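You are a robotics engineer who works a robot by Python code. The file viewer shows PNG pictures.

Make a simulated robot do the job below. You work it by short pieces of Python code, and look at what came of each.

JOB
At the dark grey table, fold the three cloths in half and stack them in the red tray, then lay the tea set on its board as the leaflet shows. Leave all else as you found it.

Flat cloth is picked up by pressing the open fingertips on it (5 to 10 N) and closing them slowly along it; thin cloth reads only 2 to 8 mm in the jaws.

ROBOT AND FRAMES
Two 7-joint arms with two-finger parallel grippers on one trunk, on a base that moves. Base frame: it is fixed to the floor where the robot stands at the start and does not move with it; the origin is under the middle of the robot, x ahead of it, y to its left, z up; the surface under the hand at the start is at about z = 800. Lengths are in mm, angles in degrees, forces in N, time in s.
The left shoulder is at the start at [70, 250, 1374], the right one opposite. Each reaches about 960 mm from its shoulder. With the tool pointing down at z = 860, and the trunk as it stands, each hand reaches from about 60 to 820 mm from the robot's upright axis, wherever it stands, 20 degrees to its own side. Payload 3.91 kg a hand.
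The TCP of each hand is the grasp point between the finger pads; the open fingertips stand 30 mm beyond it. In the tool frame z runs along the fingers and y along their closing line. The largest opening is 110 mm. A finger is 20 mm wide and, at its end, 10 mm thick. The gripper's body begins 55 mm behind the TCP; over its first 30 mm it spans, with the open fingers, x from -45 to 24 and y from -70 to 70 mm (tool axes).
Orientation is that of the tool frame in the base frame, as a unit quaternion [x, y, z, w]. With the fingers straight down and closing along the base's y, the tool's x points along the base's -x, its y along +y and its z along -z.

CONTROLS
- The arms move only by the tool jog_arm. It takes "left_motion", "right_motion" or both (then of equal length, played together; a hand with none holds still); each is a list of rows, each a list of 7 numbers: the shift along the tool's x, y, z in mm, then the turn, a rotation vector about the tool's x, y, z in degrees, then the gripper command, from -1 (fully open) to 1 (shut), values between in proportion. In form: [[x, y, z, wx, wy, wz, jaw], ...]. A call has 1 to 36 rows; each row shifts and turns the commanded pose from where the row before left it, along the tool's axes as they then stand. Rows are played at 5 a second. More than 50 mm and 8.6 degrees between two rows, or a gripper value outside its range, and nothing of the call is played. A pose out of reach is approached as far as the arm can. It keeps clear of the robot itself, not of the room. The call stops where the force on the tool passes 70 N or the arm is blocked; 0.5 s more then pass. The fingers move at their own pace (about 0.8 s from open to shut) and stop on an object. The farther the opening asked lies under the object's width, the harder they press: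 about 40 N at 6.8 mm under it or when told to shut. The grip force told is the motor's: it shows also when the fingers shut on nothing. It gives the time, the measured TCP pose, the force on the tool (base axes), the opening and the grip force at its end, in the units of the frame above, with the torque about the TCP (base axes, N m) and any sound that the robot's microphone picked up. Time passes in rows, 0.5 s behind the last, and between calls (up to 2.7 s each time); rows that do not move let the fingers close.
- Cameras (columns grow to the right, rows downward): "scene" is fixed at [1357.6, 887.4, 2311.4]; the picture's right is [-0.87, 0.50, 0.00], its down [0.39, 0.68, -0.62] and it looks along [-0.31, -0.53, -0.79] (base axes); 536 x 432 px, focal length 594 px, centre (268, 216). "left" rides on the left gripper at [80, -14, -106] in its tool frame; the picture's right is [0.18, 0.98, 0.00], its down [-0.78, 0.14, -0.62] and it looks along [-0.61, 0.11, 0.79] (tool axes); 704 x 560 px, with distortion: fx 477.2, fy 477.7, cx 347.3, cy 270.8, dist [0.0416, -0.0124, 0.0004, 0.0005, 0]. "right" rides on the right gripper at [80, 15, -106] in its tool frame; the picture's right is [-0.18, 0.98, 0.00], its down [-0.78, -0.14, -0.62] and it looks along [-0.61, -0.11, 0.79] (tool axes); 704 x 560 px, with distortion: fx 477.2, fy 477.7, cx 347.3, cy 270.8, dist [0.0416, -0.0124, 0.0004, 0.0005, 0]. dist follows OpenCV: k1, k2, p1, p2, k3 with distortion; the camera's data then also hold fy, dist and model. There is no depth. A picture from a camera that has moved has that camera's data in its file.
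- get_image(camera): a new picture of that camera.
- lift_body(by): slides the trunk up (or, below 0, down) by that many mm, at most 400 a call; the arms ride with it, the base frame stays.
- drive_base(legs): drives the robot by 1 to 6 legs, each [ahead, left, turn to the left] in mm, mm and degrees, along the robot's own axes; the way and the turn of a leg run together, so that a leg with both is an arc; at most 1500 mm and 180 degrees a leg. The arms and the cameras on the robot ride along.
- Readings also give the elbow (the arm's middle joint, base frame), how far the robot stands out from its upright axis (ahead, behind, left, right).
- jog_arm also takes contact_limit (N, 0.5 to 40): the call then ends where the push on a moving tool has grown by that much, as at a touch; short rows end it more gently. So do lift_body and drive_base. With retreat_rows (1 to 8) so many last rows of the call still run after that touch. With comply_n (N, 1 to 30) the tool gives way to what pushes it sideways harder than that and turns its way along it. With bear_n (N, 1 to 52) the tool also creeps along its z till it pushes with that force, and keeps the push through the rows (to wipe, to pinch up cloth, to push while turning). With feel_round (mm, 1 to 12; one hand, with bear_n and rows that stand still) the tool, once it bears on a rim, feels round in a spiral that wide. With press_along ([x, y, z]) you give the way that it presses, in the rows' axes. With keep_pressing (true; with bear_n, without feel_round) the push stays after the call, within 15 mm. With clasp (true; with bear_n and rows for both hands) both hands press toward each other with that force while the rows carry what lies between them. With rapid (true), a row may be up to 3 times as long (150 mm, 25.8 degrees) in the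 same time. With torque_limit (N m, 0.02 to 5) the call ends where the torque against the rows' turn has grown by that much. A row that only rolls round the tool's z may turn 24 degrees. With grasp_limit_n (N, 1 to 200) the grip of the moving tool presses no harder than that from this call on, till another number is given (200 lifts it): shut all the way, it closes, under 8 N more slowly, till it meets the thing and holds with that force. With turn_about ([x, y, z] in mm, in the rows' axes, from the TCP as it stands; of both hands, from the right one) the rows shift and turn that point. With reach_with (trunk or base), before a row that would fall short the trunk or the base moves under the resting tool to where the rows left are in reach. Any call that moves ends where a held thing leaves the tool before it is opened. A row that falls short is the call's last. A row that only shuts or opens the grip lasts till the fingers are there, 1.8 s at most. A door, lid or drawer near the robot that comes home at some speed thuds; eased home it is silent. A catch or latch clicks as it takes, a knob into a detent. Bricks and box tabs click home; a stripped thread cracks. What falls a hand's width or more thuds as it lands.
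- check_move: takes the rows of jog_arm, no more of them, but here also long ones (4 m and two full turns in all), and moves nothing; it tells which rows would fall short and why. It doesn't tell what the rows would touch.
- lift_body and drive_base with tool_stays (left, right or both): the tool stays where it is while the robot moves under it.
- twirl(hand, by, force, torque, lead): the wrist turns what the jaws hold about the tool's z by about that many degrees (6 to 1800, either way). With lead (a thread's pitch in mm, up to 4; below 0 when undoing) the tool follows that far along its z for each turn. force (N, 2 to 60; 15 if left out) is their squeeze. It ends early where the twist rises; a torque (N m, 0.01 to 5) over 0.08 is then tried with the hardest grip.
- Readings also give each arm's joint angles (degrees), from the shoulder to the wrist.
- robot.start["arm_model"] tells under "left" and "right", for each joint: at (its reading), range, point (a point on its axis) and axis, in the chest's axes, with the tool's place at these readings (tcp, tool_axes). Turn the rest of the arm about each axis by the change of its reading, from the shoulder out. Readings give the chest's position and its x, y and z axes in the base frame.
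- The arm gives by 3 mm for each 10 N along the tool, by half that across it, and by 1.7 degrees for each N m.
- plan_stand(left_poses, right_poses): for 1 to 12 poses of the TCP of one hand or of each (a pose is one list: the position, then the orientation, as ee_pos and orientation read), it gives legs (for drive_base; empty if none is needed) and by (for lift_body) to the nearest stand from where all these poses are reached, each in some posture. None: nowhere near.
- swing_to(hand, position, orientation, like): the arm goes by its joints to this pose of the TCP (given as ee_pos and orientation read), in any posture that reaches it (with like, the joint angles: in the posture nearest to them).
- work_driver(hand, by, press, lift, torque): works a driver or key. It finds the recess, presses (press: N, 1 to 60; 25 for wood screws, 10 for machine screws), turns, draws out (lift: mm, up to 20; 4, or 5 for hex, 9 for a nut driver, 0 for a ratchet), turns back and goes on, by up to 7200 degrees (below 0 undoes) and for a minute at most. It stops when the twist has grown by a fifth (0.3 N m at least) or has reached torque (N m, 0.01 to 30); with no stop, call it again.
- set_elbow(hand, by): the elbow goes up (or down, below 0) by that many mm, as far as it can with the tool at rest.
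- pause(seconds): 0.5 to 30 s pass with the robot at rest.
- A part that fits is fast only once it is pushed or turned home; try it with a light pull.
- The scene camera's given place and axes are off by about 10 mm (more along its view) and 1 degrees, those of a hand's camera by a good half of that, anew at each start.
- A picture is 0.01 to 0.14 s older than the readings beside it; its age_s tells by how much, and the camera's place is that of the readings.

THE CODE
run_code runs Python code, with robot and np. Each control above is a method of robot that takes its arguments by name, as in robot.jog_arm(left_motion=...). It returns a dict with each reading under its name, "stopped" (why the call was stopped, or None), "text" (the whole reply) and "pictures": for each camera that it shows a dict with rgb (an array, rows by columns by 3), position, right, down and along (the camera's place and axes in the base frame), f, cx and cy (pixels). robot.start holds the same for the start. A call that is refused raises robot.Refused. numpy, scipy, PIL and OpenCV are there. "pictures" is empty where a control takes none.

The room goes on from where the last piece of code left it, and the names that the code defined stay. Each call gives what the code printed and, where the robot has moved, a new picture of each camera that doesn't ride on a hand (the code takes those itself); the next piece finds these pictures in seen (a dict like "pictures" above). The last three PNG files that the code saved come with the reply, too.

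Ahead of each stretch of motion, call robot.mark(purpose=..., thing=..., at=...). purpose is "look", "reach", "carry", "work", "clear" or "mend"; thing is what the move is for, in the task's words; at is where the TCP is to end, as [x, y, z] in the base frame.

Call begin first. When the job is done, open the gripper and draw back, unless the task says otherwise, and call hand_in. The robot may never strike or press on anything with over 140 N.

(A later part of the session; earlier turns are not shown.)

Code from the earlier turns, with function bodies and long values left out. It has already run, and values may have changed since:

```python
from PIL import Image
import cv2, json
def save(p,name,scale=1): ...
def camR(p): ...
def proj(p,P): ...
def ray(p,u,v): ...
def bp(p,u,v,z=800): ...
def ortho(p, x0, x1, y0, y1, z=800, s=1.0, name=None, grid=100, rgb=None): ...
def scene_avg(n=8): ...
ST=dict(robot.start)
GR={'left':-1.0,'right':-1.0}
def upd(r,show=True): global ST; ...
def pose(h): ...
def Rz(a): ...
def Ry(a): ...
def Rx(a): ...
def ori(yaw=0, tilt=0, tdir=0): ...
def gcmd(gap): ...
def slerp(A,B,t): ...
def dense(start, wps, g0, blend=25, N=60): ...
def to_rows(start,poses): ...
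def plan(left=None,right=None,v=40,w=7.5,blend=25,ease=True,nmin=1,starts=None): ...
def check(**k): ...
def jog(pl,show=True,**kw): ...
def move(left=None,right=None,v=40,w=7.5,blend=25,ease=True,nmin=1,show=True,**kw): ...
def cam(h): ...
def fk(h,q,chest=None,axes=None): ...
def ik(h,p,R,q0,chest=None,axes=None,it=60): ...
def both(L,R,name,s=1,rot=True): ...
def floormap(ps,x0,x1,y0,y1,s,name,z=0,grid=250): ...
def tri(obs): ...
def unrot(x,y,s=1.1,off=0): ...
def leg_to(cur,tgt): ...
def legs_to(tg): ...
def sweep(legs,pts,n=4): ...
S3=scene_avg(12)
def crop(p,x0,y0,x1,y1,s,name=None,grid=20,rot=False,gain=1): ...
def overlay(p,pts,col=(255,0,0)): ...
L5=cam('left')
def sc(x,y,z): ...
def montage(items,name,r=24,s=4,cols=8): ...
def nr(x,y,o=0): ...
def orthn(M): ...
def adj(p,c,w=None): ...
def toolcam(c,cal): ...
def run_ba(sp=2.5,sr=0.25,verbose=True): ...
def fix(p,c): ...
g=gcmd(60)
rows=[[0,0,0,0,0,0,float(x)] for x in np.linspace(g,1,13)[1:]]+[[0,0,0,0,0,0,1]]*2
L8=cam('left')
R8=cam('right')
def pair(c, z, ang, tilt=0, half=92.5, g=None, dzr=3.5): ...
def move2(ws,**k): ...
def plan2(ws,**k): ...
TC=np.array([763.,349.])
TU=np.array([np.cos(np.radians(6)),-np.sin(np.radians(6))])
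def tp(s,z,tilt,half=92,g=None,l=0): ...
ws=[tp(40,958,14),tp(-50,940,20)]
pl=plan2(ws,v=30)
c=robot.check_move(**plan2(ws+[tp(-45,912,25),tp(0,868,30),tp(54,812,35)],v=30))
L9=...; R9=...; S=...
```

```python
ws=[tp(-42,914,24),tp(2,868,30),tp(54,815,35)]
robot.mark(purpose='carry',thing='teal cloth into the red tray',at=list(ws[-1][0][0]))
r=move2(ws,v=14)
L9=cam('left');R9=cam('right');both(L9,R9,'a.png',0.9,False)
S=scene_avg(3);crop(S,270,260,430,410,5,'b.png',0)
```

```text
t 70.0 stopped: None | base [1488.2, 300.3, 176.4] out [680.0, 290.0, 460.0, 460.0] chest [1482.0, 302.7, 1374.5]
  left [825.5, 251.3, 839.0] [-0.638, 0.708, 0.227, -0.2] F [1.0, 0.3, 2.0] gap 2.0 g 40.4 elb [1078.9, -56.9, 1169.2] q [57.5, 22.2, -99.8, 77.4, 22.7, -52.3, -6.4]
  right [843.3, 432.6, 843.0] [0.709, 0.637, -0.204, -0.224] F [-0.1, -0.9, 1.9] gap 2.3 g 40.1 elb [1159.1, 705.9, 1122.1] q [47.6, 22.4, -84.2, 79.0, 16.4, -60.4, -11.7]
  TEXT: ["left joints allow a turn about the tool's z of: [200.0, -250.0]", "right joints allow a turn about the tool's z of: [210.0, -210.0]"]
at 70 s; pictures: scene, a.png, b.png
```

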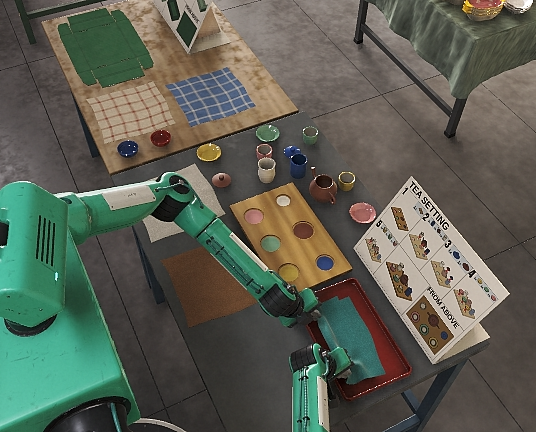

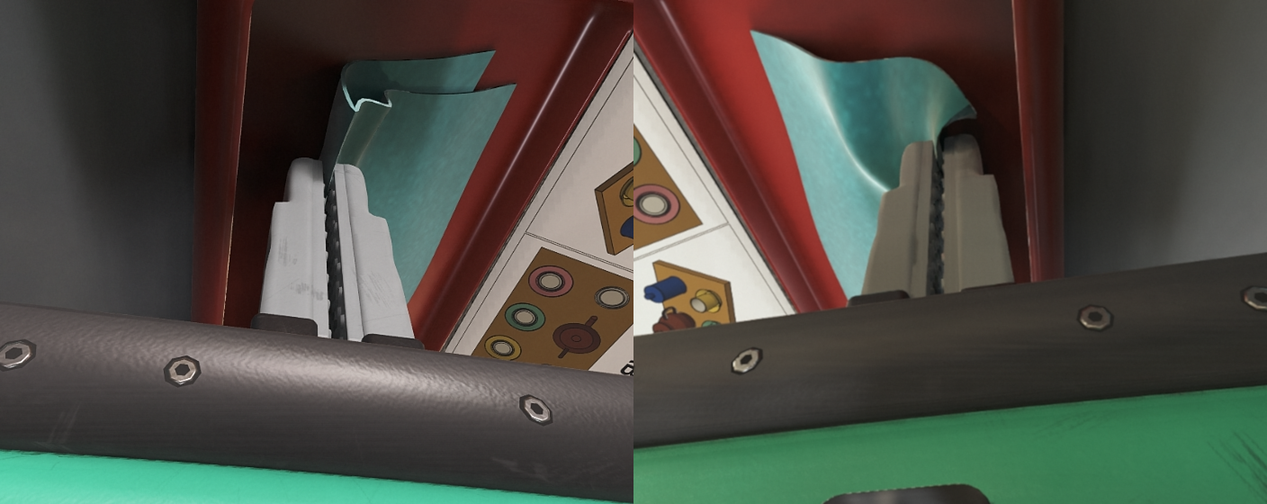

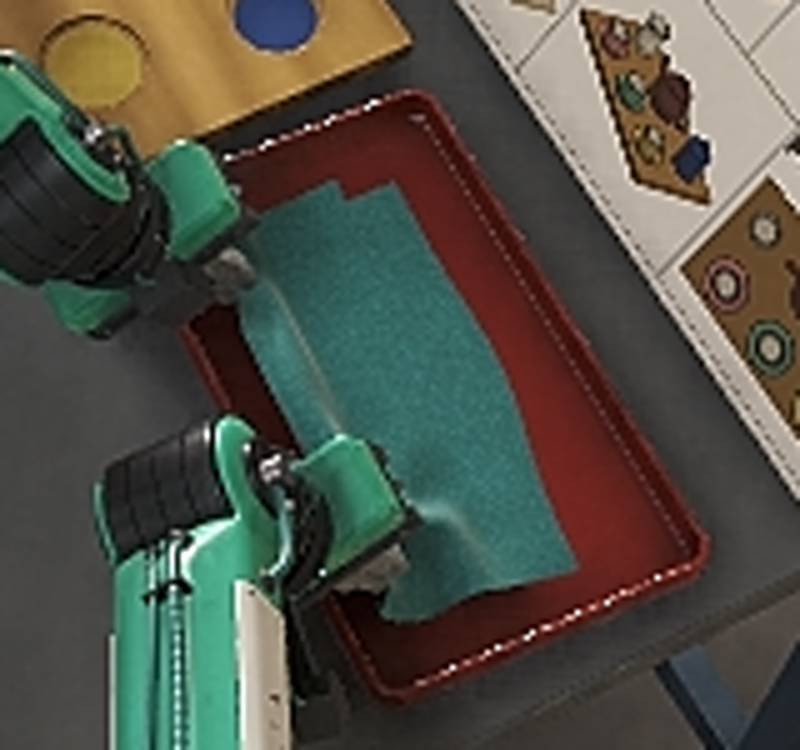

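```python
ws=[tp(57,819,35,g=gcmd(22))]
robot.mark(purpose='clear',thing='teal cloth',at=list(tp(130,930,20)[0][0]))
pl=plan2(ws,nmin=3);GR.update(left=gcmd(22),right=gcmd(22))
p2=plan2([tp(85,855,35),tp(130,930,20,g=gcmd(60))],v=25,starts=dict(left=ws[0][0][:2],right=ws[0][1][:2]))
r=jog({k:pl[k]+p2[k] for k in pl})
L9=cam('left');R9=cam('right');both(L9,R9,'a.png',0.9,False)
S=scene_avg(3)
Image.fromarray(np.hstack([ortho(fix(p,c),640,890,170,530,805,1.45,None,50) for p,c in ((L9,'L'),(R9,'R'),(S,'S'))])).save('b.png')
```

```text
t 72.6 stopped: None | base [1488.2, 300.3, 176.4] out [640.0, 290.0, 500.0, 500.0] chest [1481.2, 302.4, 1374.0]
  left [891.3, 242.3, 956.5] [-0.658, 0.733, 0.128, -0.116] F [-0.1, -0.2, -0.4] gap 59.7 g 0.0 elb [1065.1, -107.0, 1235.0] q [67.3, 29.9, -96.5, 98.7, 47.0, -70.1, -14.2]
  right [912.2, 426.1, 961.3] [0.732, 0.659, -0.116, -0.13] F [0.5, -0.4, -0.1] gap 60.0 g 0.1 elb [1149.2, 749.0, 1166.0] q [54.0, 28.9, -79.4, 100.4, 38.5, -81.9, -16.5]
  TEXT: ["left joints allow a turn about the tool's z of: [180.0, -250.0]", "right joints allow a turn about the tool's z of: [240.0, -190.0]"]
at 73 s; pictures: scene, a.png, b.png
```

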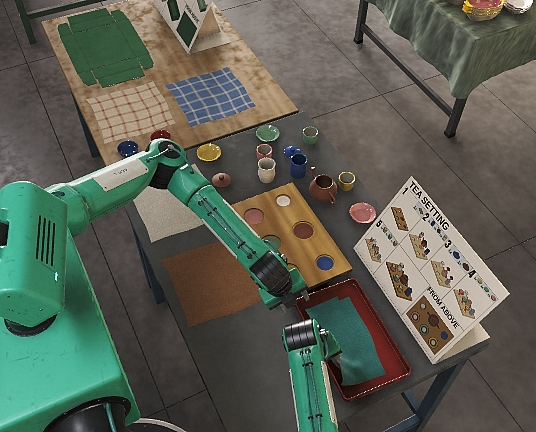

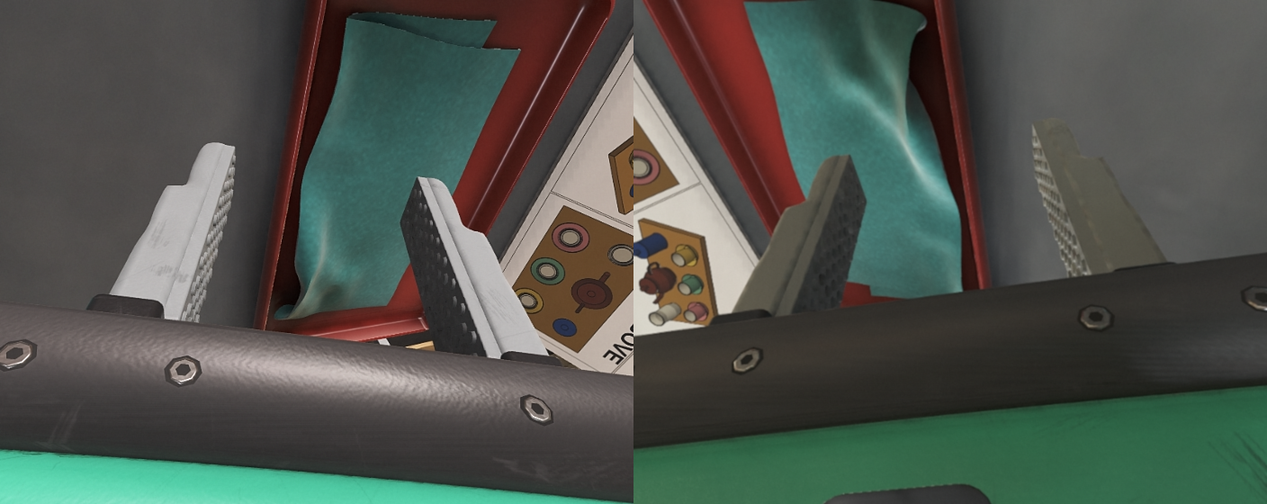

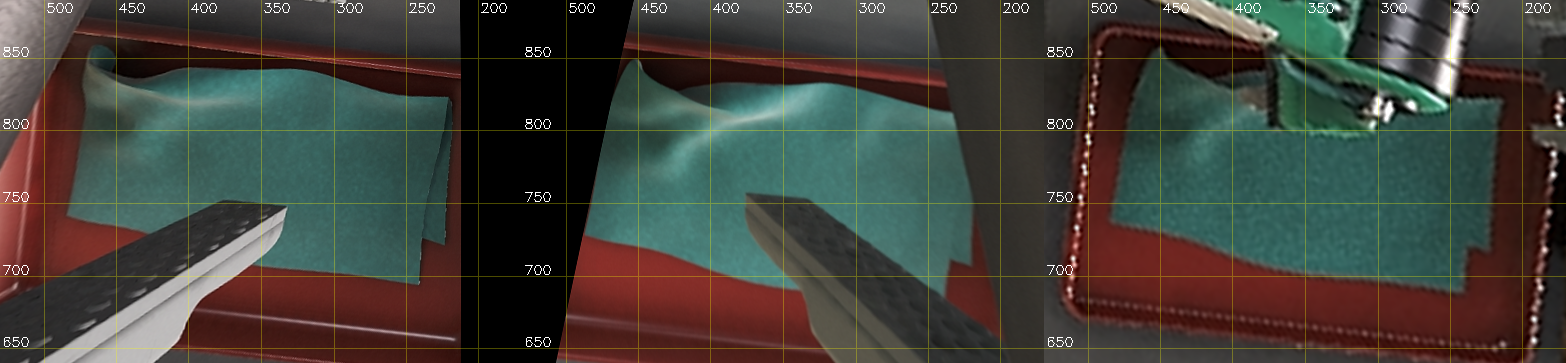

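```python
Lt,Rt=L9,R9
Image.fromarray(np.hstack([ortho(fix(p,c),870,1150,160,490,801,1.5,None,50) for p,c in ((L8,'L'),(R8,'R'))])).save('a.png')
a=crop(Lt,290,0,620,370,2.3,grid=0,gain=1.6);b=crop(Rt,80,0,410,370,2.3,grid=0,gain=1.3)
Image.fromarray(np.hstack([a,b])).save('b.png')
```

```text
at 73 s; pictures: a.png, b.png
```

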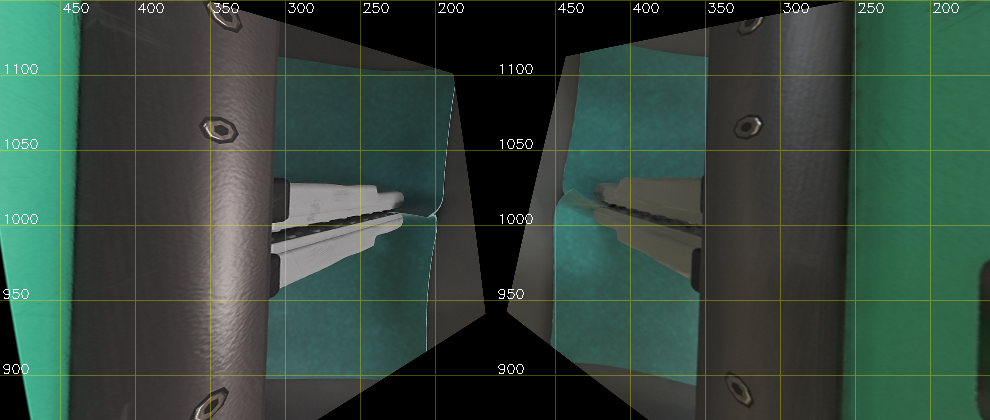

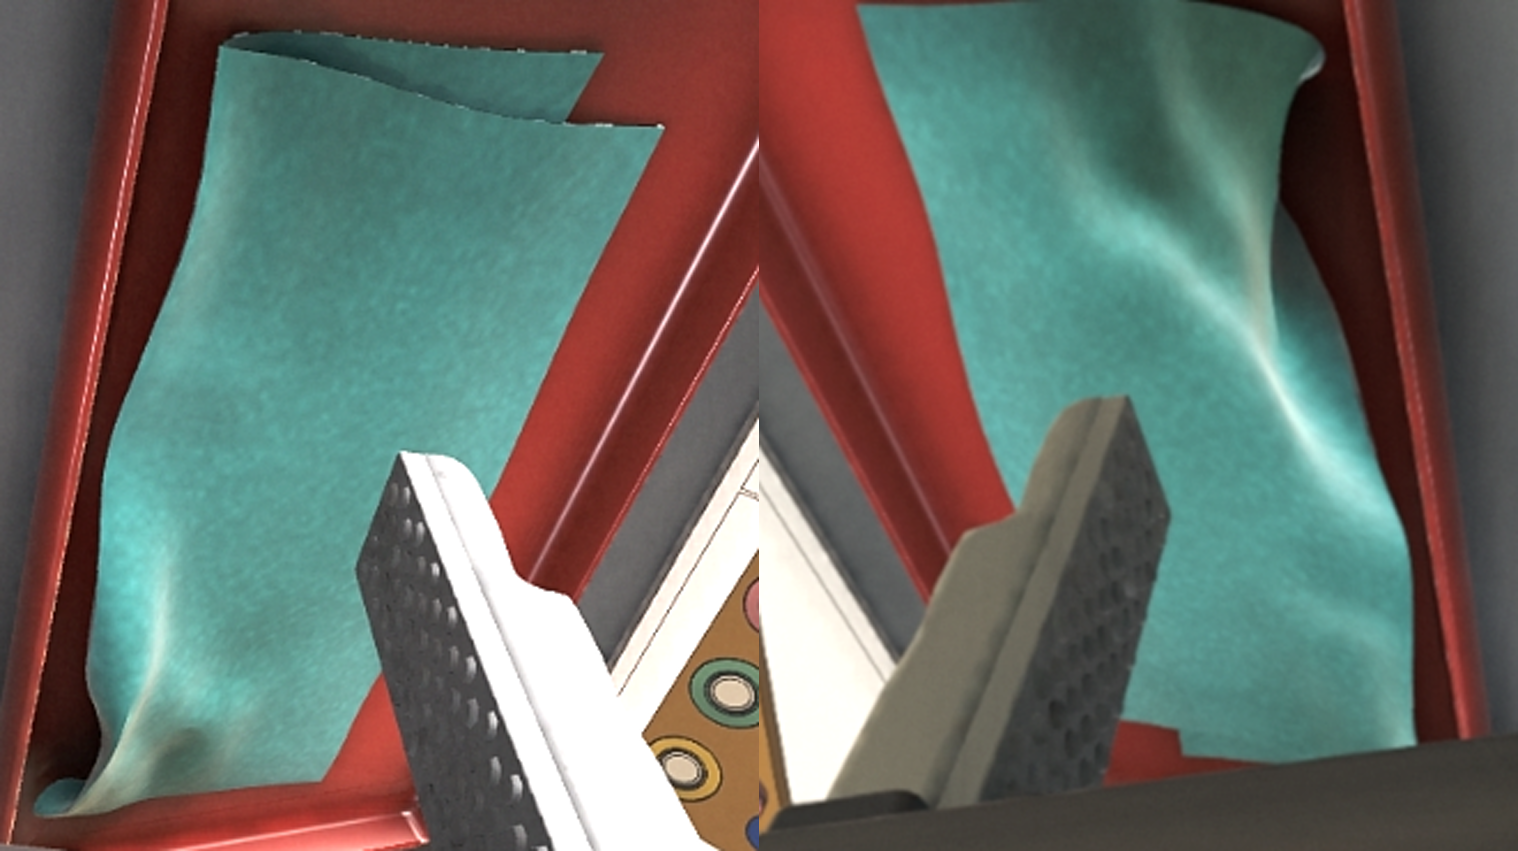

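```python
LOG={}
def snap(tag,s=0.9,name='a.png',scene=False):
    L,R=cam('left'),cam('right');LOG[tag]=(L,R,scene_avg(3) if scene else None,dict(ST))
    if name: both(L,R,name,s,False)
    return LOG[tag][:3] if scene else (L,R)
robot.mark(purpose='mend',thing='teal cloth (even out its layers)',at=[785,262,875])
r=move(left=[([785,262,875],ori(84),1)],right=[([795,450,880],ori(264),1)],v=30)
L,R=snap('m1',1.1)
Image.fromarray(np.hstack([ortho(fix(p,c),660,890,170,530,805,2,None,50) for p,c in ((L,'L'),(R,'R'))])).save('b.png')
```

```text
t 74.5 stopped: None | base [1488.2, 300.3, 176.4] out [760.0, 290.0, 380.0, 400.0] chest [1480.3, 303.0, 1374.3]
  left [785.6, 261.6, 875.4] [-0.67, 0.743, -0.003, 0.0] F [0.0, -0.4, -0.4] gap 0.0 g 30.9 elb [1042.8, 24.9, 1202.1] q [64.3, 10.3, -91.1, 50.1, 73.3, -69.8, -49.5]
  right [794.5, 450.4, 879.6] [0.743, 0.67, -0.001, 0.002] F [0.8, -0.9, 0.1] gap 0.0 g 31.5 elb [1099.8, 645.1, 1167.8] q [57.6, 12.9, -74.6, 52.7, 60.4, -76.5, -48.4]
  TEXT: ["left joints allow a turn about the tool's z of: [120.0, -230.0]", "right joints allow a turn about the tool's z of: [250.0, -120.0]"]
at 74 s; pictures: scene, a.png, b.png
```

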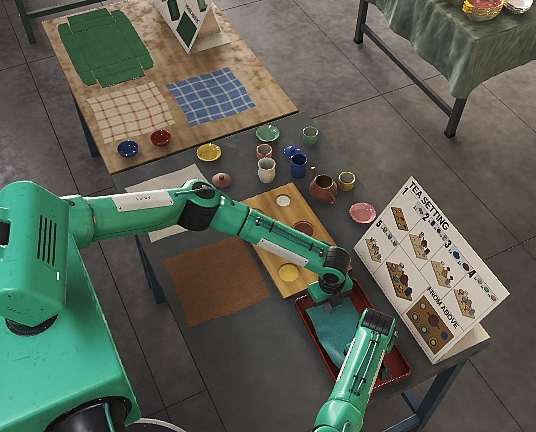

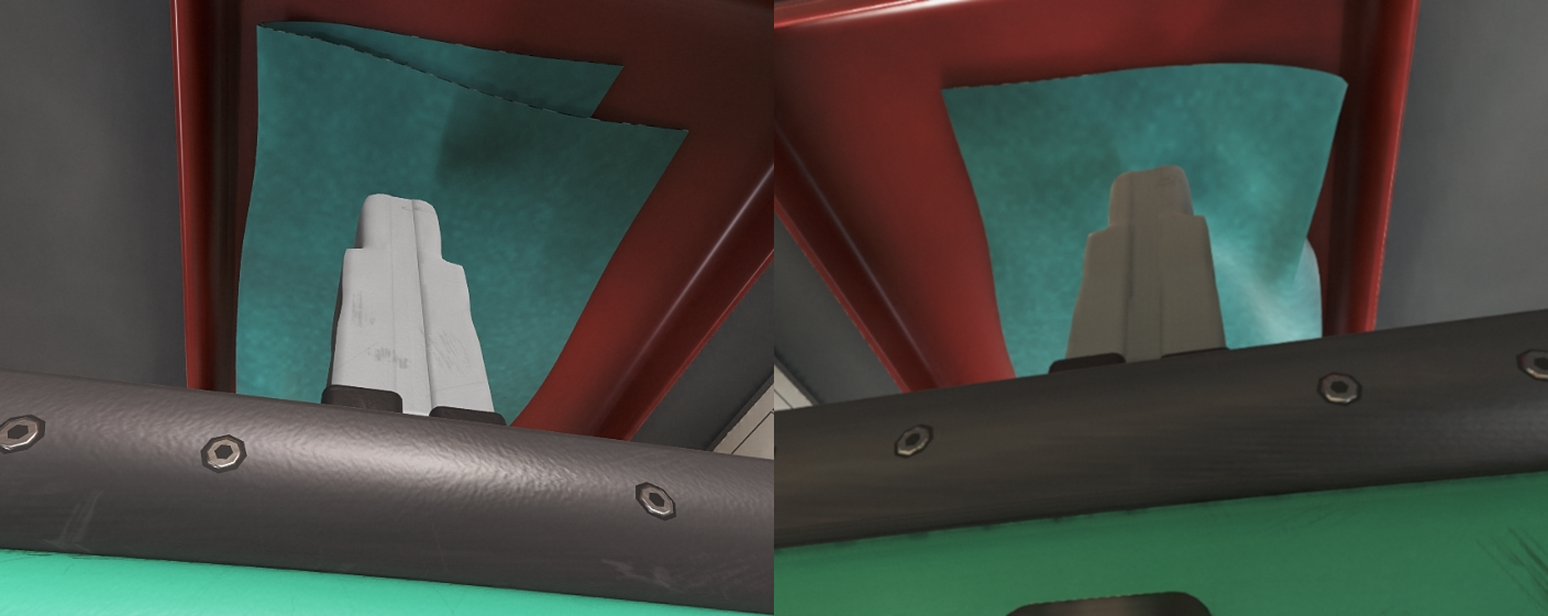

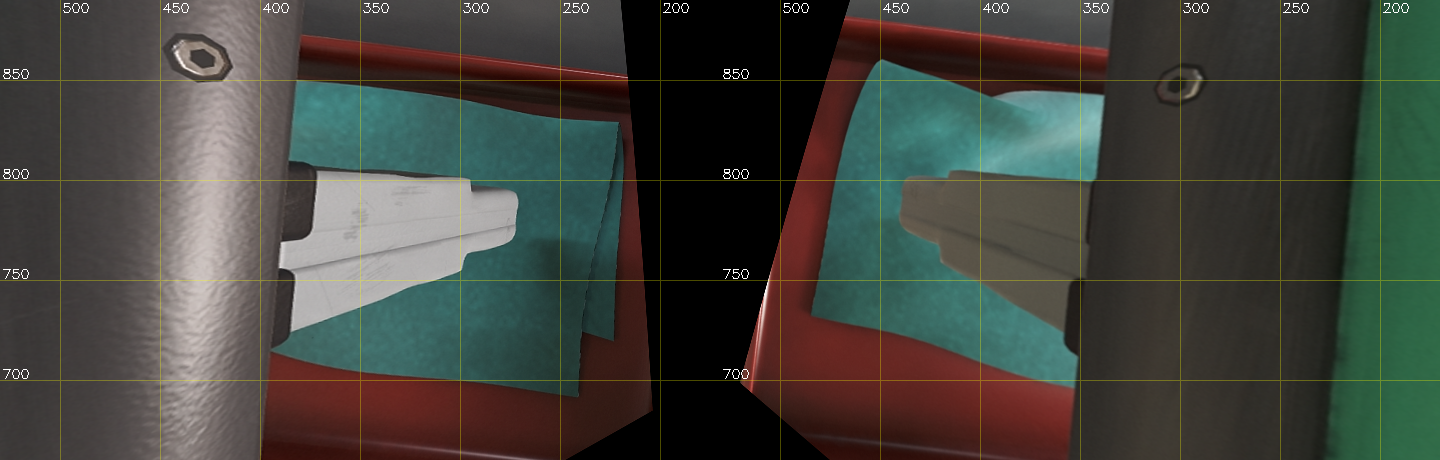

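```python
def shift_rows(h,d,n,g=None):
    R=pose(h)[1];v=R.inv().apply(np.array(d,float)/n);return [[*map(float,v),0,0,0,GR[h] if g is None else g]]*n
robot.mark(purpose='mend',thing='teal cloth (even out its layers)',at=[792,257,835])
r=move(left=[([780,262,842],ori(84),1)],right=[([790,450,847],ori(264),1)],v=20,show=False)
z=[[0,0,0,0,0,0,1]]*5
r=jog(dict(left_motion=z+shift_rows('left',[12,-5,0],5),right_motion=z+shift_rows('right',[7,-5,0],5)),bear_n=2,keep_pressing=True)
L,R=snap('m2',0.9)
Image.fromarray(np.hstack([ortho(fix(p,c),660,890,170,530,805,2,None,50) for p,c in ((L,'L'),(R,'R'))])).save('b.png')
```

```text
t 77.9 stopped: None | base [1488.1, 300.3, 176.4] out [750.0, 290.0, 360.0, 380.0] chest [1480.9, 303.0, 1374.1]
  left [791.2, 257.9, 834.9] [-0.67, 0.742, 0.002, -0.002] F [-0.8, 0.5, 2.7] gap 0.0 g 30.7 elb [1053.2, 37.0, 1180.9] q [61.0, 8.6, -90.8, 45.3, 71.7, -66.1, -51.7]
  right [797.8, 445.0, 841.6] [0.743, 0.67, 0.002, -0.004] F [0.0, -1.0, 1.8] gap 0.0 g 31.1 elb [1104.0, 623.0, 1154.0] q [55.6, 9.7, -75.1, 46.5, 58.7, -72.8, -50.2]
  TEXT: ["left joints allow a turn about the tool's z of: [120.0, -230.0]", "right joints allow a turn about the tool's z of: [250.0, -120.0]"]
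at 78 s; pictures: scene, a.png, b.png
```

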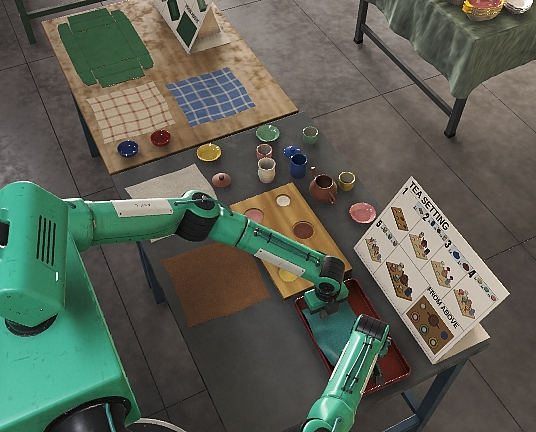

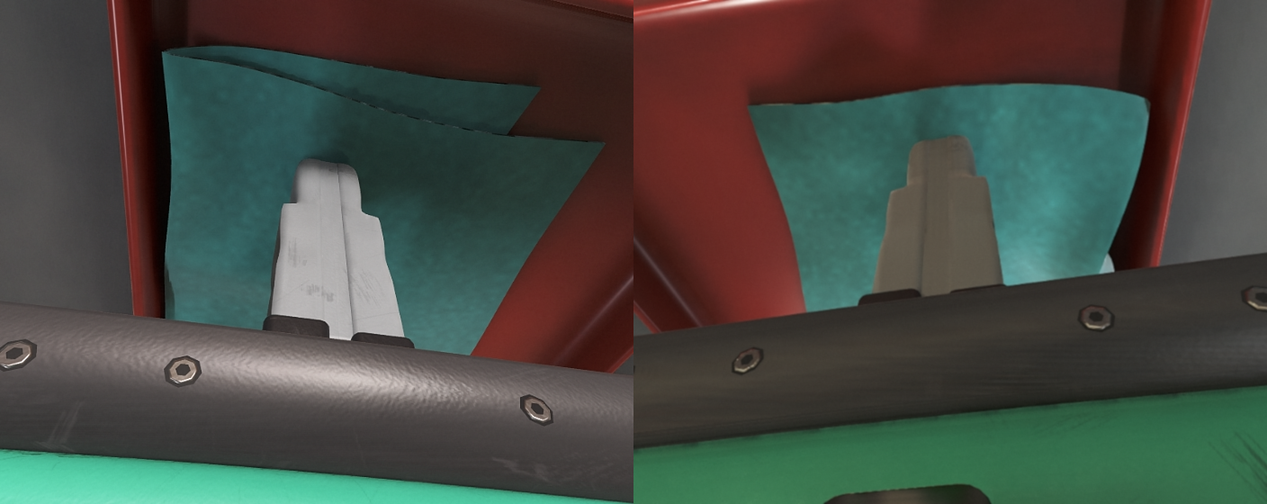

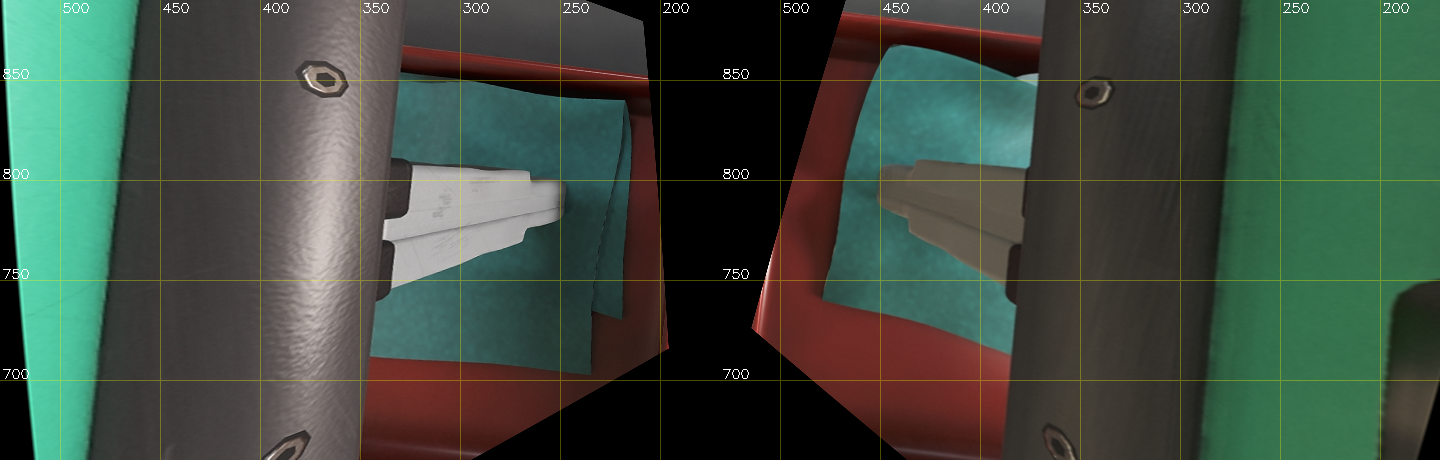

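```python
robot.mark(purpose='mend',thing='teal cloth (draw its two corners together)',at=[734.5,229,833])
r=move(left=[([788,256,852],None),([765,243,856],ori(70),gcmd(55))],v=20,show=False)
r=upd(robot.lift_body(by=-110,tool_stays='both'),False)
r=move(left=[([734.5,229,850],ori(66)),([734.5,229,840],None)],v=15)
L,R=snap('m3',0.9)
def show_ortho(p,c,x0,x1,y0,y1,z,s,marks=(),grid=20):
    im=ortho(fix(p,c),x0,x1,y0,y1,z,s,None,grid)
    for poly in marks:
        pts=np.array([[(y1-q[1])*s,(x1-q[0])*s] for q in poly]).round().astype(np.int32);cv2.polylines(im,[pts],True,(255,255,255),1)
    return im
def foot(h):
    P,Rr=pose(h);g=ST[h+'_finger_gap']/2+1
    return [[P+Rr.apply([x,s*y,30]) for x,y in((-10,g),(10,g),(10,g+10),(-10,g+10))] for s in(-1,1)]
Image.fromarray(show_ortho(L,'L',670,860,185,300,805,4,foot('left'))).save('b.png')
```

```text
t 82.9 stopped: None | base [1488.2, 300.3, 176.4] out [810.0, 290.0, 380.0, 430.0] chest [1480.8, 302.8, 1263.4]
  left [734.2, 229.0, 839.5] [-0.545, 0.839, -0.001, 0.003] F [-0.2, -0.4, -0.6] gap 54.8 g 0.1 elb [1026.9, 17.9, 1131.0] q [70.3, 11.5, -87.9, 46.1, 77.2, -75.4, -74.8]
  right [797.9, 444.8, 841.6] [0.743, 0.67, 0.002, -0.003] F [0.4, -1.1, 2.6] gap 0.0 g 30.8 elb [1094.0, 669.2, 1080.0] q [61.0, 16.2, -72.8, 62.9, 61.0, -84.5, -43.5]
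  TEXT: ["left joints allow a turn about the tool's z of: [90.0, -250.0]"]
at 83 s; pictures: scene, a.png, b.png
```

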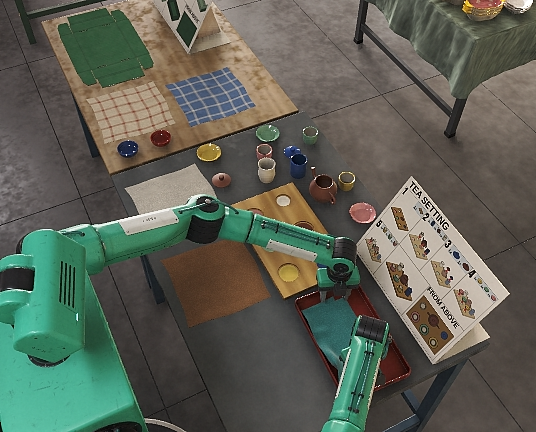

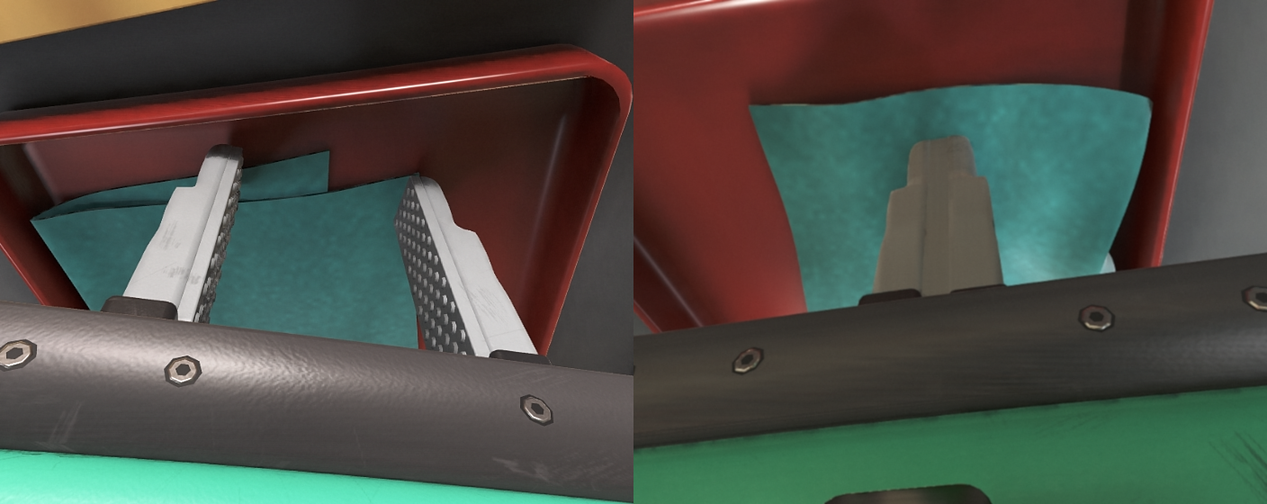

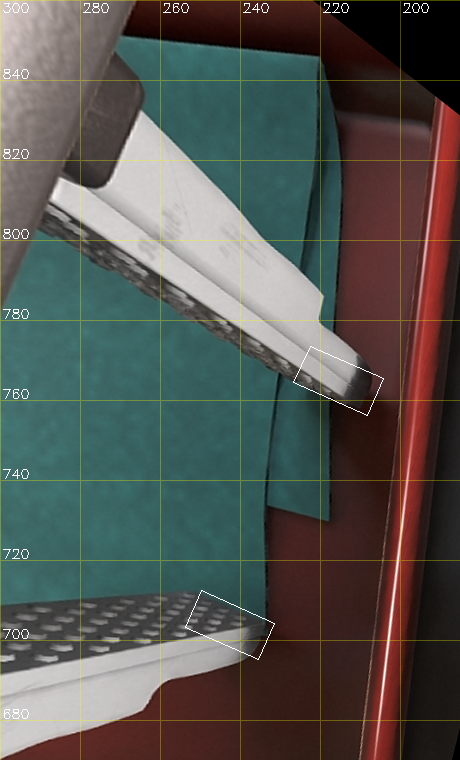

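```python
print(ST['t'],pose('left')[0],GR)
robot.mark(purpose='mend',thing='teal cloth (draw its two corners together)',at=[725.5,234,833])
rows=shift_rows('left',[1.5,0.5,0],1)+[[0,0,0,0,0,0,gcmd(55)]]*5
d=shift_rows('left',[-10.5,4.7,0],6)
rows+=[d[i][:6]+[gcmd(55-23*(i+1)/6)] for i in range(6)]+[[0,0,0,0,0,0,gcmd(32)]]
r=jog(dict(left_motion=rows),bear_n=4,keep_pressing=True)
L,R=snap('m4',0.9)
Image.fromarray(show_ortho(L,'L',670,860,185,300,805,4,foot('left'))).save('b.png')
```

```text
82.9 [734.2 229.  839.5] {'left': 0.0, 'right': 1.0}
t 85.8 stopped: None | base [1488.2, 300.3, 176.4] out [820.0, 290.0, 370.0, 430.0] chest [1481.5, 302.9, 1263.3]
  left [725.2, 233.9, 834.3] [-0.545, 0.838, -0.002, 0.002] F [0.7, -1.5, 5.0] gap 31.0 g 0.0 elb [1026.0, 37.0, 1129.0] q [70.0, 8.8, -87.3, 40.8, 77.2, -74.9, -77.4]
  right [798.1, 444.7, 841.6] [0.743, 0.67, 0.003, -0.004] F [0.5, 0.0, 2.2] gap 0.0 g 30.9 elb [1092.8, 667.9, 1080.2] q [61.0, 16.1, -72.8, 62.8, 61.0, -84.5, -43.5]
  TEXT: ["left joints allow a turn about the tool's z of: [90.0, -250.0]"]
at 86 s; pictures: scene, a.png, b.png
```

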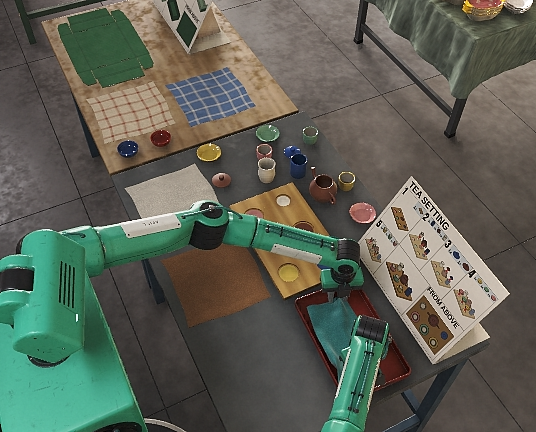

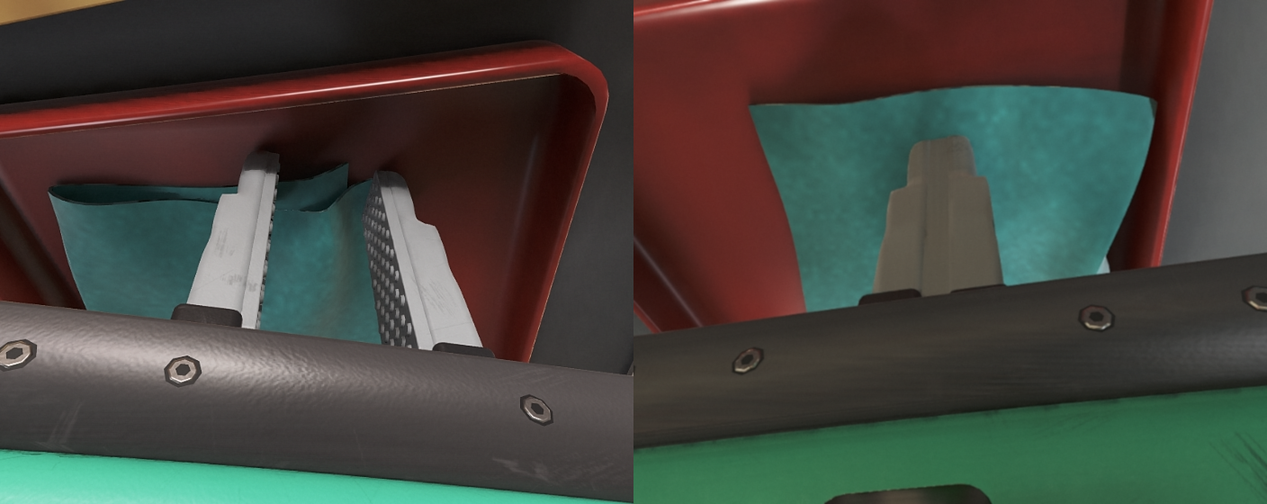

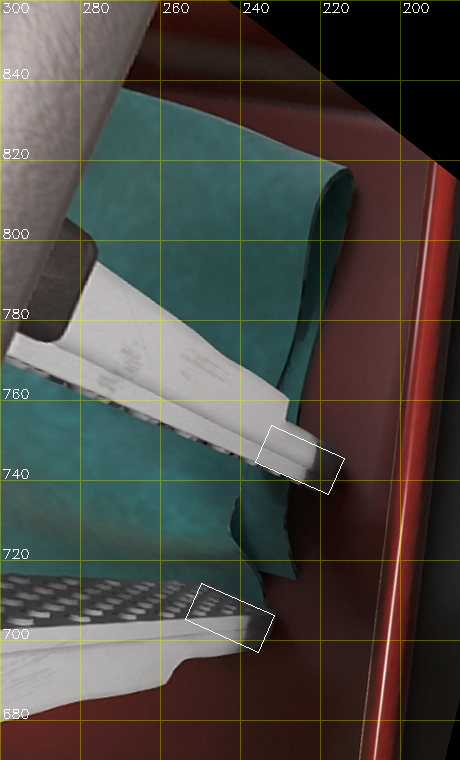

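```python
print(ST['left_wrist_torque'],ST['right_wrist_torque'],[ (k,LOG[k][3]['left_wrist_torque'],LOG[k][3]['left_force']) for k in LOG])
robot.mark(purpose='mend',thing='teal cloth (even out its layers)',at=[745,228,862])
r=move(left=[([726,234,852],None),([745,228,864],ori(84),gcmd(30))],v=15)
L,R=snap('m5',0.9)
Image.fromarray(show_ortho(L,'L',660,860,185,320,805,4,foot('left'))).save('b.png')
```

```text
[0.06, 0.04, 0.01] [0.1, 0.07, 0.01] [('m1', [0.06, 0.02, 0.0], [0.0, -0.4, -0.4]), ('m2', [0.05, 0.0, 0.01], [-0.8, 0.5, 2.7]), ('m3', [0.06, -0.02, 0.01], [-0.2, -0.4, -0.6]), ('m4', [0.06, 0.04, 0.01], [0.7, -1.5, 5.0])]
t 87.3 stopped: None | base [1488.1, 300.3, 176.4] out [790.0, 290.0, 410.0, 430.0] chest [1480.8, 302.8, 1263.3]
  left [746.0, 228.1, 862.5] [-0.671, 0.741, 0.001, -0.002] F [-0.2, -0.4, -0.6] gap 31.0 g 0.1 elb [1027.7, -4.8, 1135.0] q [70.6, 14.9, -85.7, 54.0, 74.8, -78.2, -52.4]
  right [797.9, 444.7, 841.6] [0.743, 0.67, 0.003, -0.004] F [0.8, 0.0, 2.7] gap 0.0 g 31.2 elb [1094.1, 667.9, 1080.0] q [61.0, 16.1, -72.7, 62.9, 61.0, -84.6, -43.5]
  TEXT: ["left joints allow a turn about the tool's z of: [120.0, -230.0]"]
at 87 s; pictures: scene, a.png, b.png
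```

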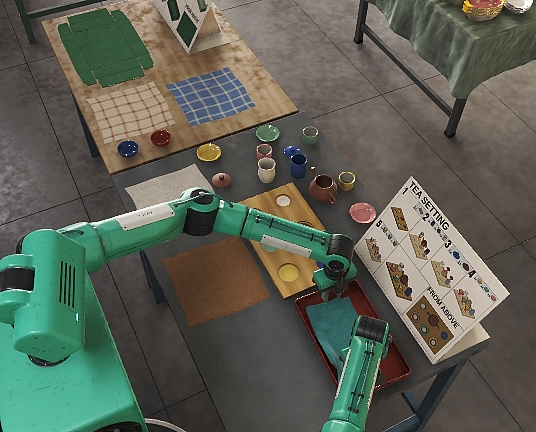

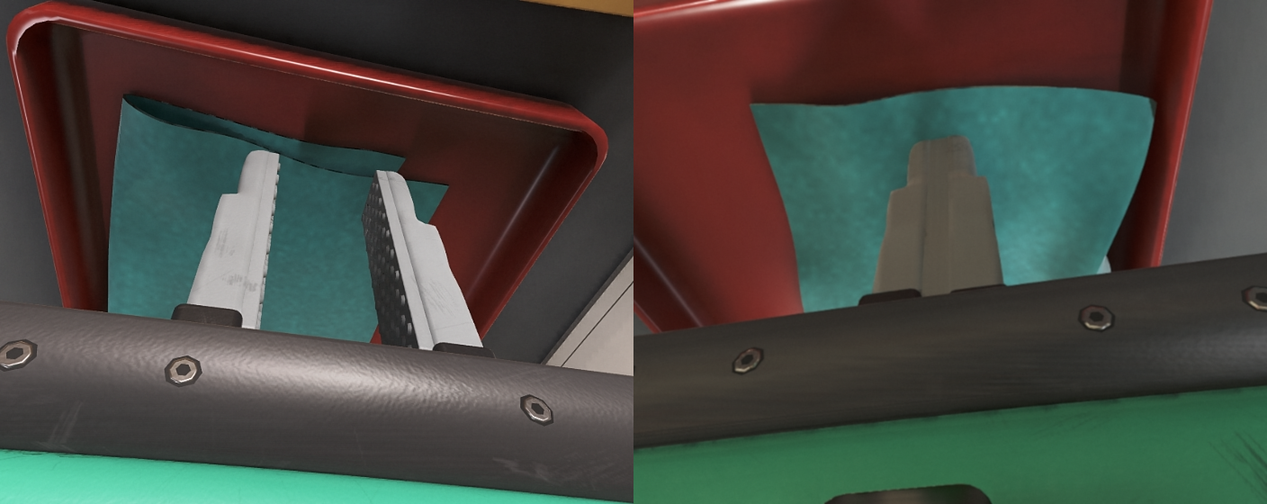

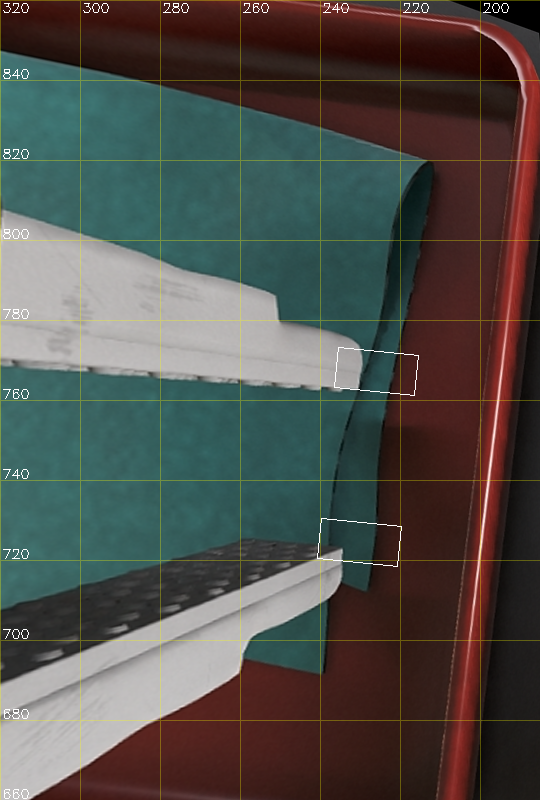

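```python
robot.mark(purpose='mend',thing='teal cloth (even out its layers)',at=[751,231,834])
r=move(left=[([742.5,229.5,850],ori(102,1,12)),([742.5,229.5,840],None)],v=15,show=False)
g0=gcmd(30);rows=[[0,0,0,0,0,0,g0]]*5
d=shift_rows('left',[8.3,1.8,0],5)
rows+=[d[i][:6]+[gcmd(31+17*(i+1)/5)] for i in range(5)]+[[0,0,0,0,0,0,gcmd(48)]]
r=jog(dict(left_motion=rows),bear_n=4,keep_pressing=True);print(ST['left_wrist_torque'])
L,R=snap('m6',0.9)
Image.fromarray(show_ortho(L,'L',660,860,185,320,805,4,foot('left'))).save('b.png')
```

```text
t 91.0 stopped: None | base [1488.1, 300.3, 176.4] out [790.0, 290.0, 400.0, 430.0] chest [1481.3, 302.8, 1263.4]
  left [749.4, 231.5, 834.5] [0.775, -0.632, 0.005, -0.01] F [-1.2, -0.7, 3.6] gap 47.3 g 0.1 elb [1032.0, 7.0, 1121.0] q [68.6, 13.1, -85.8, 50.1, 75.2, -76.5, -37.2]
  right [798.1, 444.5, 841.6] [0.743, 0.67, 0.003, -0.004] F [0.6, -0.2, 2.5] gap 0.0 g 30.9 elb [1093.0, 668.1, 1080.3] q [61.0, 16.1, -72.8, 62.8, 61.0, -84.5, -43.5]
  TEXT: ["left joints allow a turn about the tool's z of: [130.0, -210.0]"]
[0.07, -0.05, 0.01]
at 91 s; pictures: scene, a.png, b.png
```

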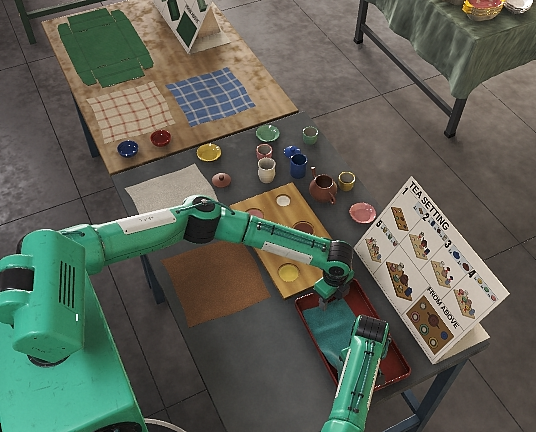

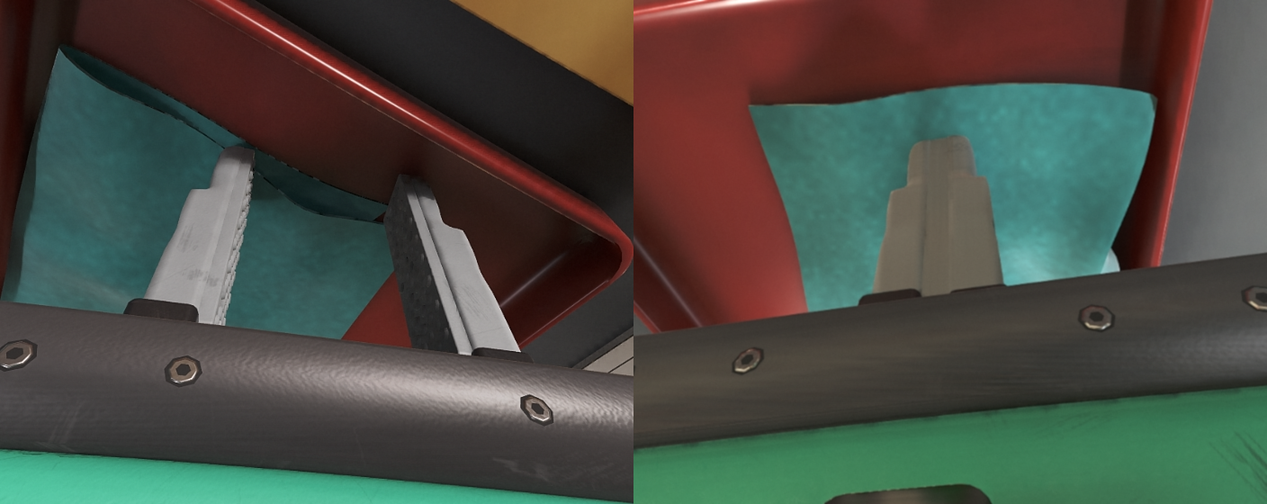

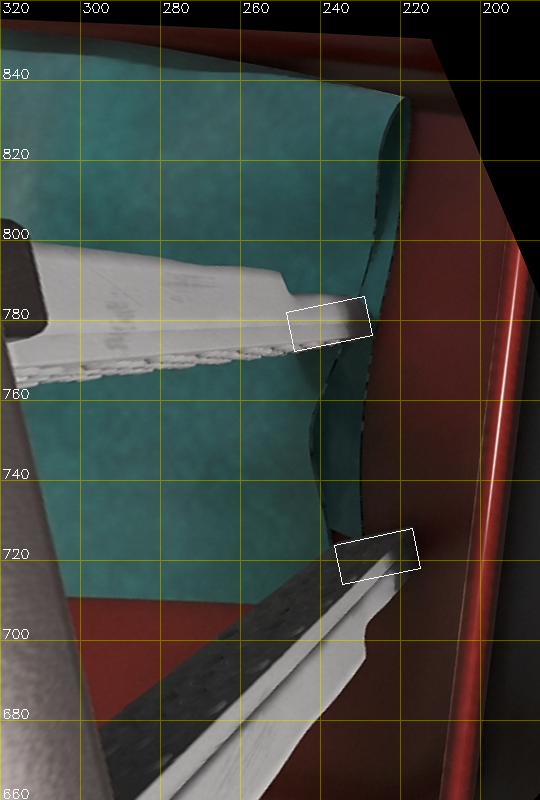

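```python
robot.mark(purpose='carry',thing='teal cloth to the middle of the red tray',at=[730,233,834])
r=jog(dict(left_motion=shift_rows('left',[-19,1.5,0],6),right_motion=shift_rows('right',[-22,1.5,0],6)),show=False,bear_n=3)
robot.mark(purpose='clear',thing='teal cloth',at=[860,245,950])
pL,pR=pose('left')[0],pose('right')[0]
r=move(left=[(pL+[2,0,35],None),([860,245,950],ori(86),gcmd(50))],right=[(pR+[2,0,35],None),([875,430,950],ori(266),gcmd(50))],v=30)
L,R,S=snap('t_done',0.9,scene=True)
Image.fromarray(np.hstack([ortho(fix(p,c),640,890,170,530,805,1.45,None,50) for p,c in ((L,'L'),(R,'R'),(S,'S'))])).save('b.png')
```

```text
t 94.7 stopped: None | base [1488.2, 300.3, 176.4] out [680.0, 290.0, 480.0, 480.0] chest [1481.0, 302.8, 1263.4]
  left [860.5, 246.1, 948.3] [-0.683, 0.731, 0.003, -0.003] F [-0.2, -0.4, -0.2] gap 50.5 g 0.1 elb [1040.0, -81.0, 1162.9] q [73.9, 26.1, -85.0, 88.2, 75.0, -87.1, -28.8]
  right [875.5, 430.3, 948.3] [0.732, 0.681, -0.002, 0.002] F [0.3, -0.7, -0.2] gap 49.9 g 0.1 elb [1105.0, 723.0, 1102.1] q [63.1, 24.4, -69.5, 89.0, 65.2, -97.1, -30.7]
  TEXT: ["left joints allow a turn about the tool's z of: [140.0, -220.0]", "right joints allow a turn about the tool's z of: [210.0, -140.0]"]
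at 95 s; pictures: scene, a.png, b.png
```

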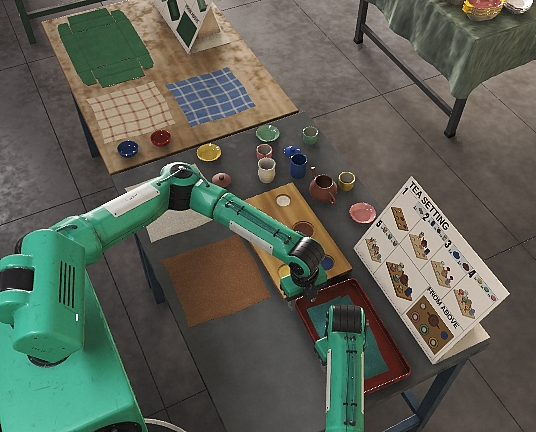

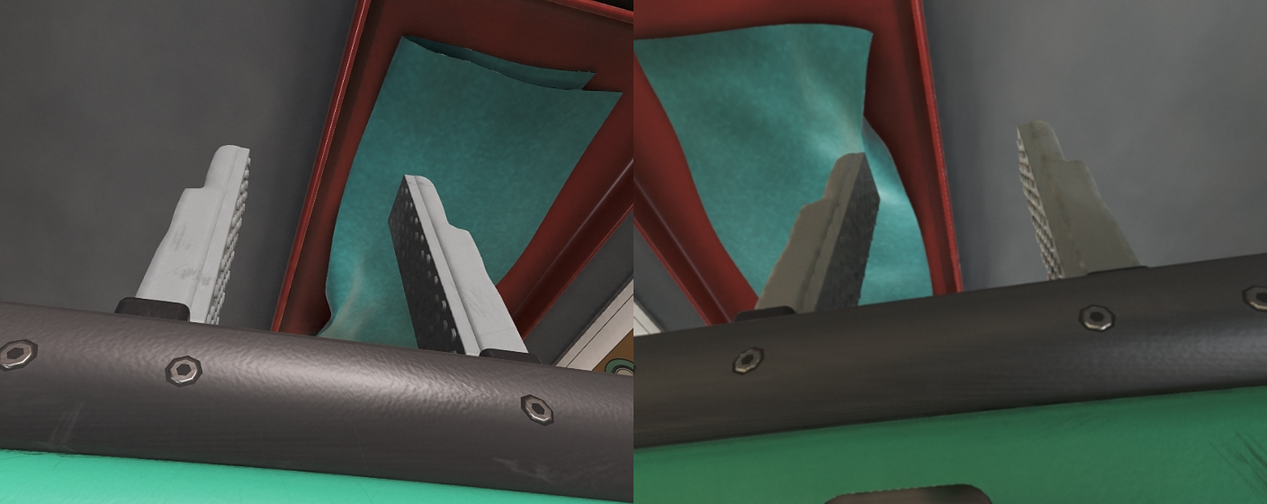

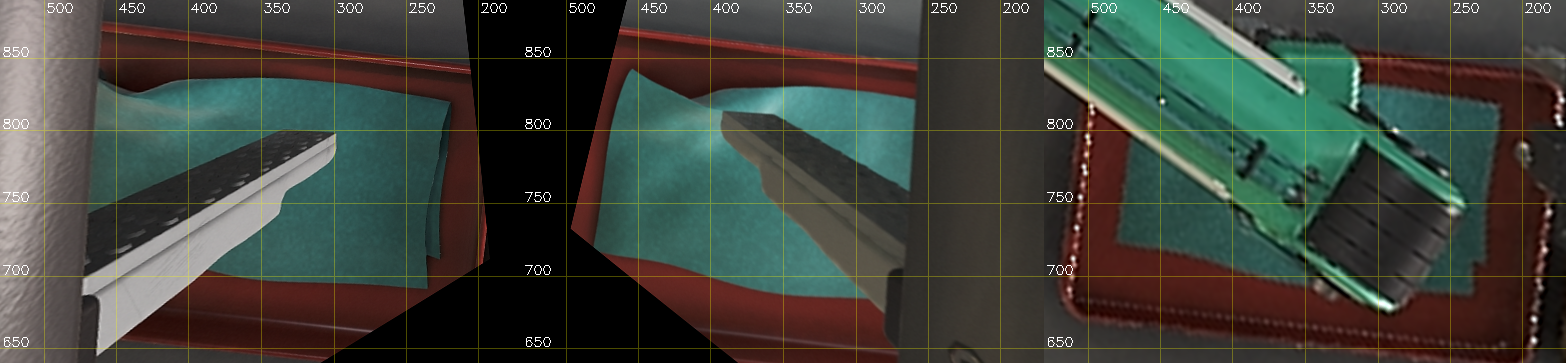

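```python
ws=[pair((993,-9),925,5.6,0,92,gcmd(46))]
pl=plan2(ws,v=40)
c=robot.check_move(**plan2(ws+[pair((993,-9),800,5.6),pair((993,-9),955,5.6)]));print(c['text'])
if 'every row' in c['text']:
    robot.mark(purpose='reach',thing='brown cloth',at=list(ws[0][0][0]))
    r=jog(pl)
    L,R=snap('b_hover',name=None)
    Image.fromarray(np.hstack([show_ortho(L,'L',840,1160,-170,150,801,2.4,foot('left'),50),show_ortho(R,'R',840,1160,-170,150,803,2.4,foot('right'),50)])).save('b.png')
```

```text
every row is in reach
t 97.9 stopped: None | base [1488.2, 300.3, 176.4] out [540.0, 290.0, 710.0, 320.0] chest [1482.5, 299.6, 1262.9]
  left [984.3, -101.2, 955.7] [-0.673, 0.74, -0.001, 0.0] F [-0.2, -0.5, -0.5] gap 47.6 g 0.1 elb [1275.0, -320.9, 1224.0] q [68.8, 76.4, -83.7, 113.3, 79.4, -78.8, -54.5]
  right [1001.5, 81.9, 957.3] [0.741, 0.671, 0.001, -0.002] F [0.5, -0.7, -0.2] gap 47.0 g 0.0 elb [1079.0, 444.1, 1108.2] q [65.3, -16.4, -80.1, 72.2, 61.7, -98.0, -3.1]
  TEXT: ["left joints allow a turn about the tool's z of: [110.0, -220.0]", "right joints allow a turn about the tool's z of: [100.0, -170.0]"]
at 98 s; pictures: scene, b.png
```

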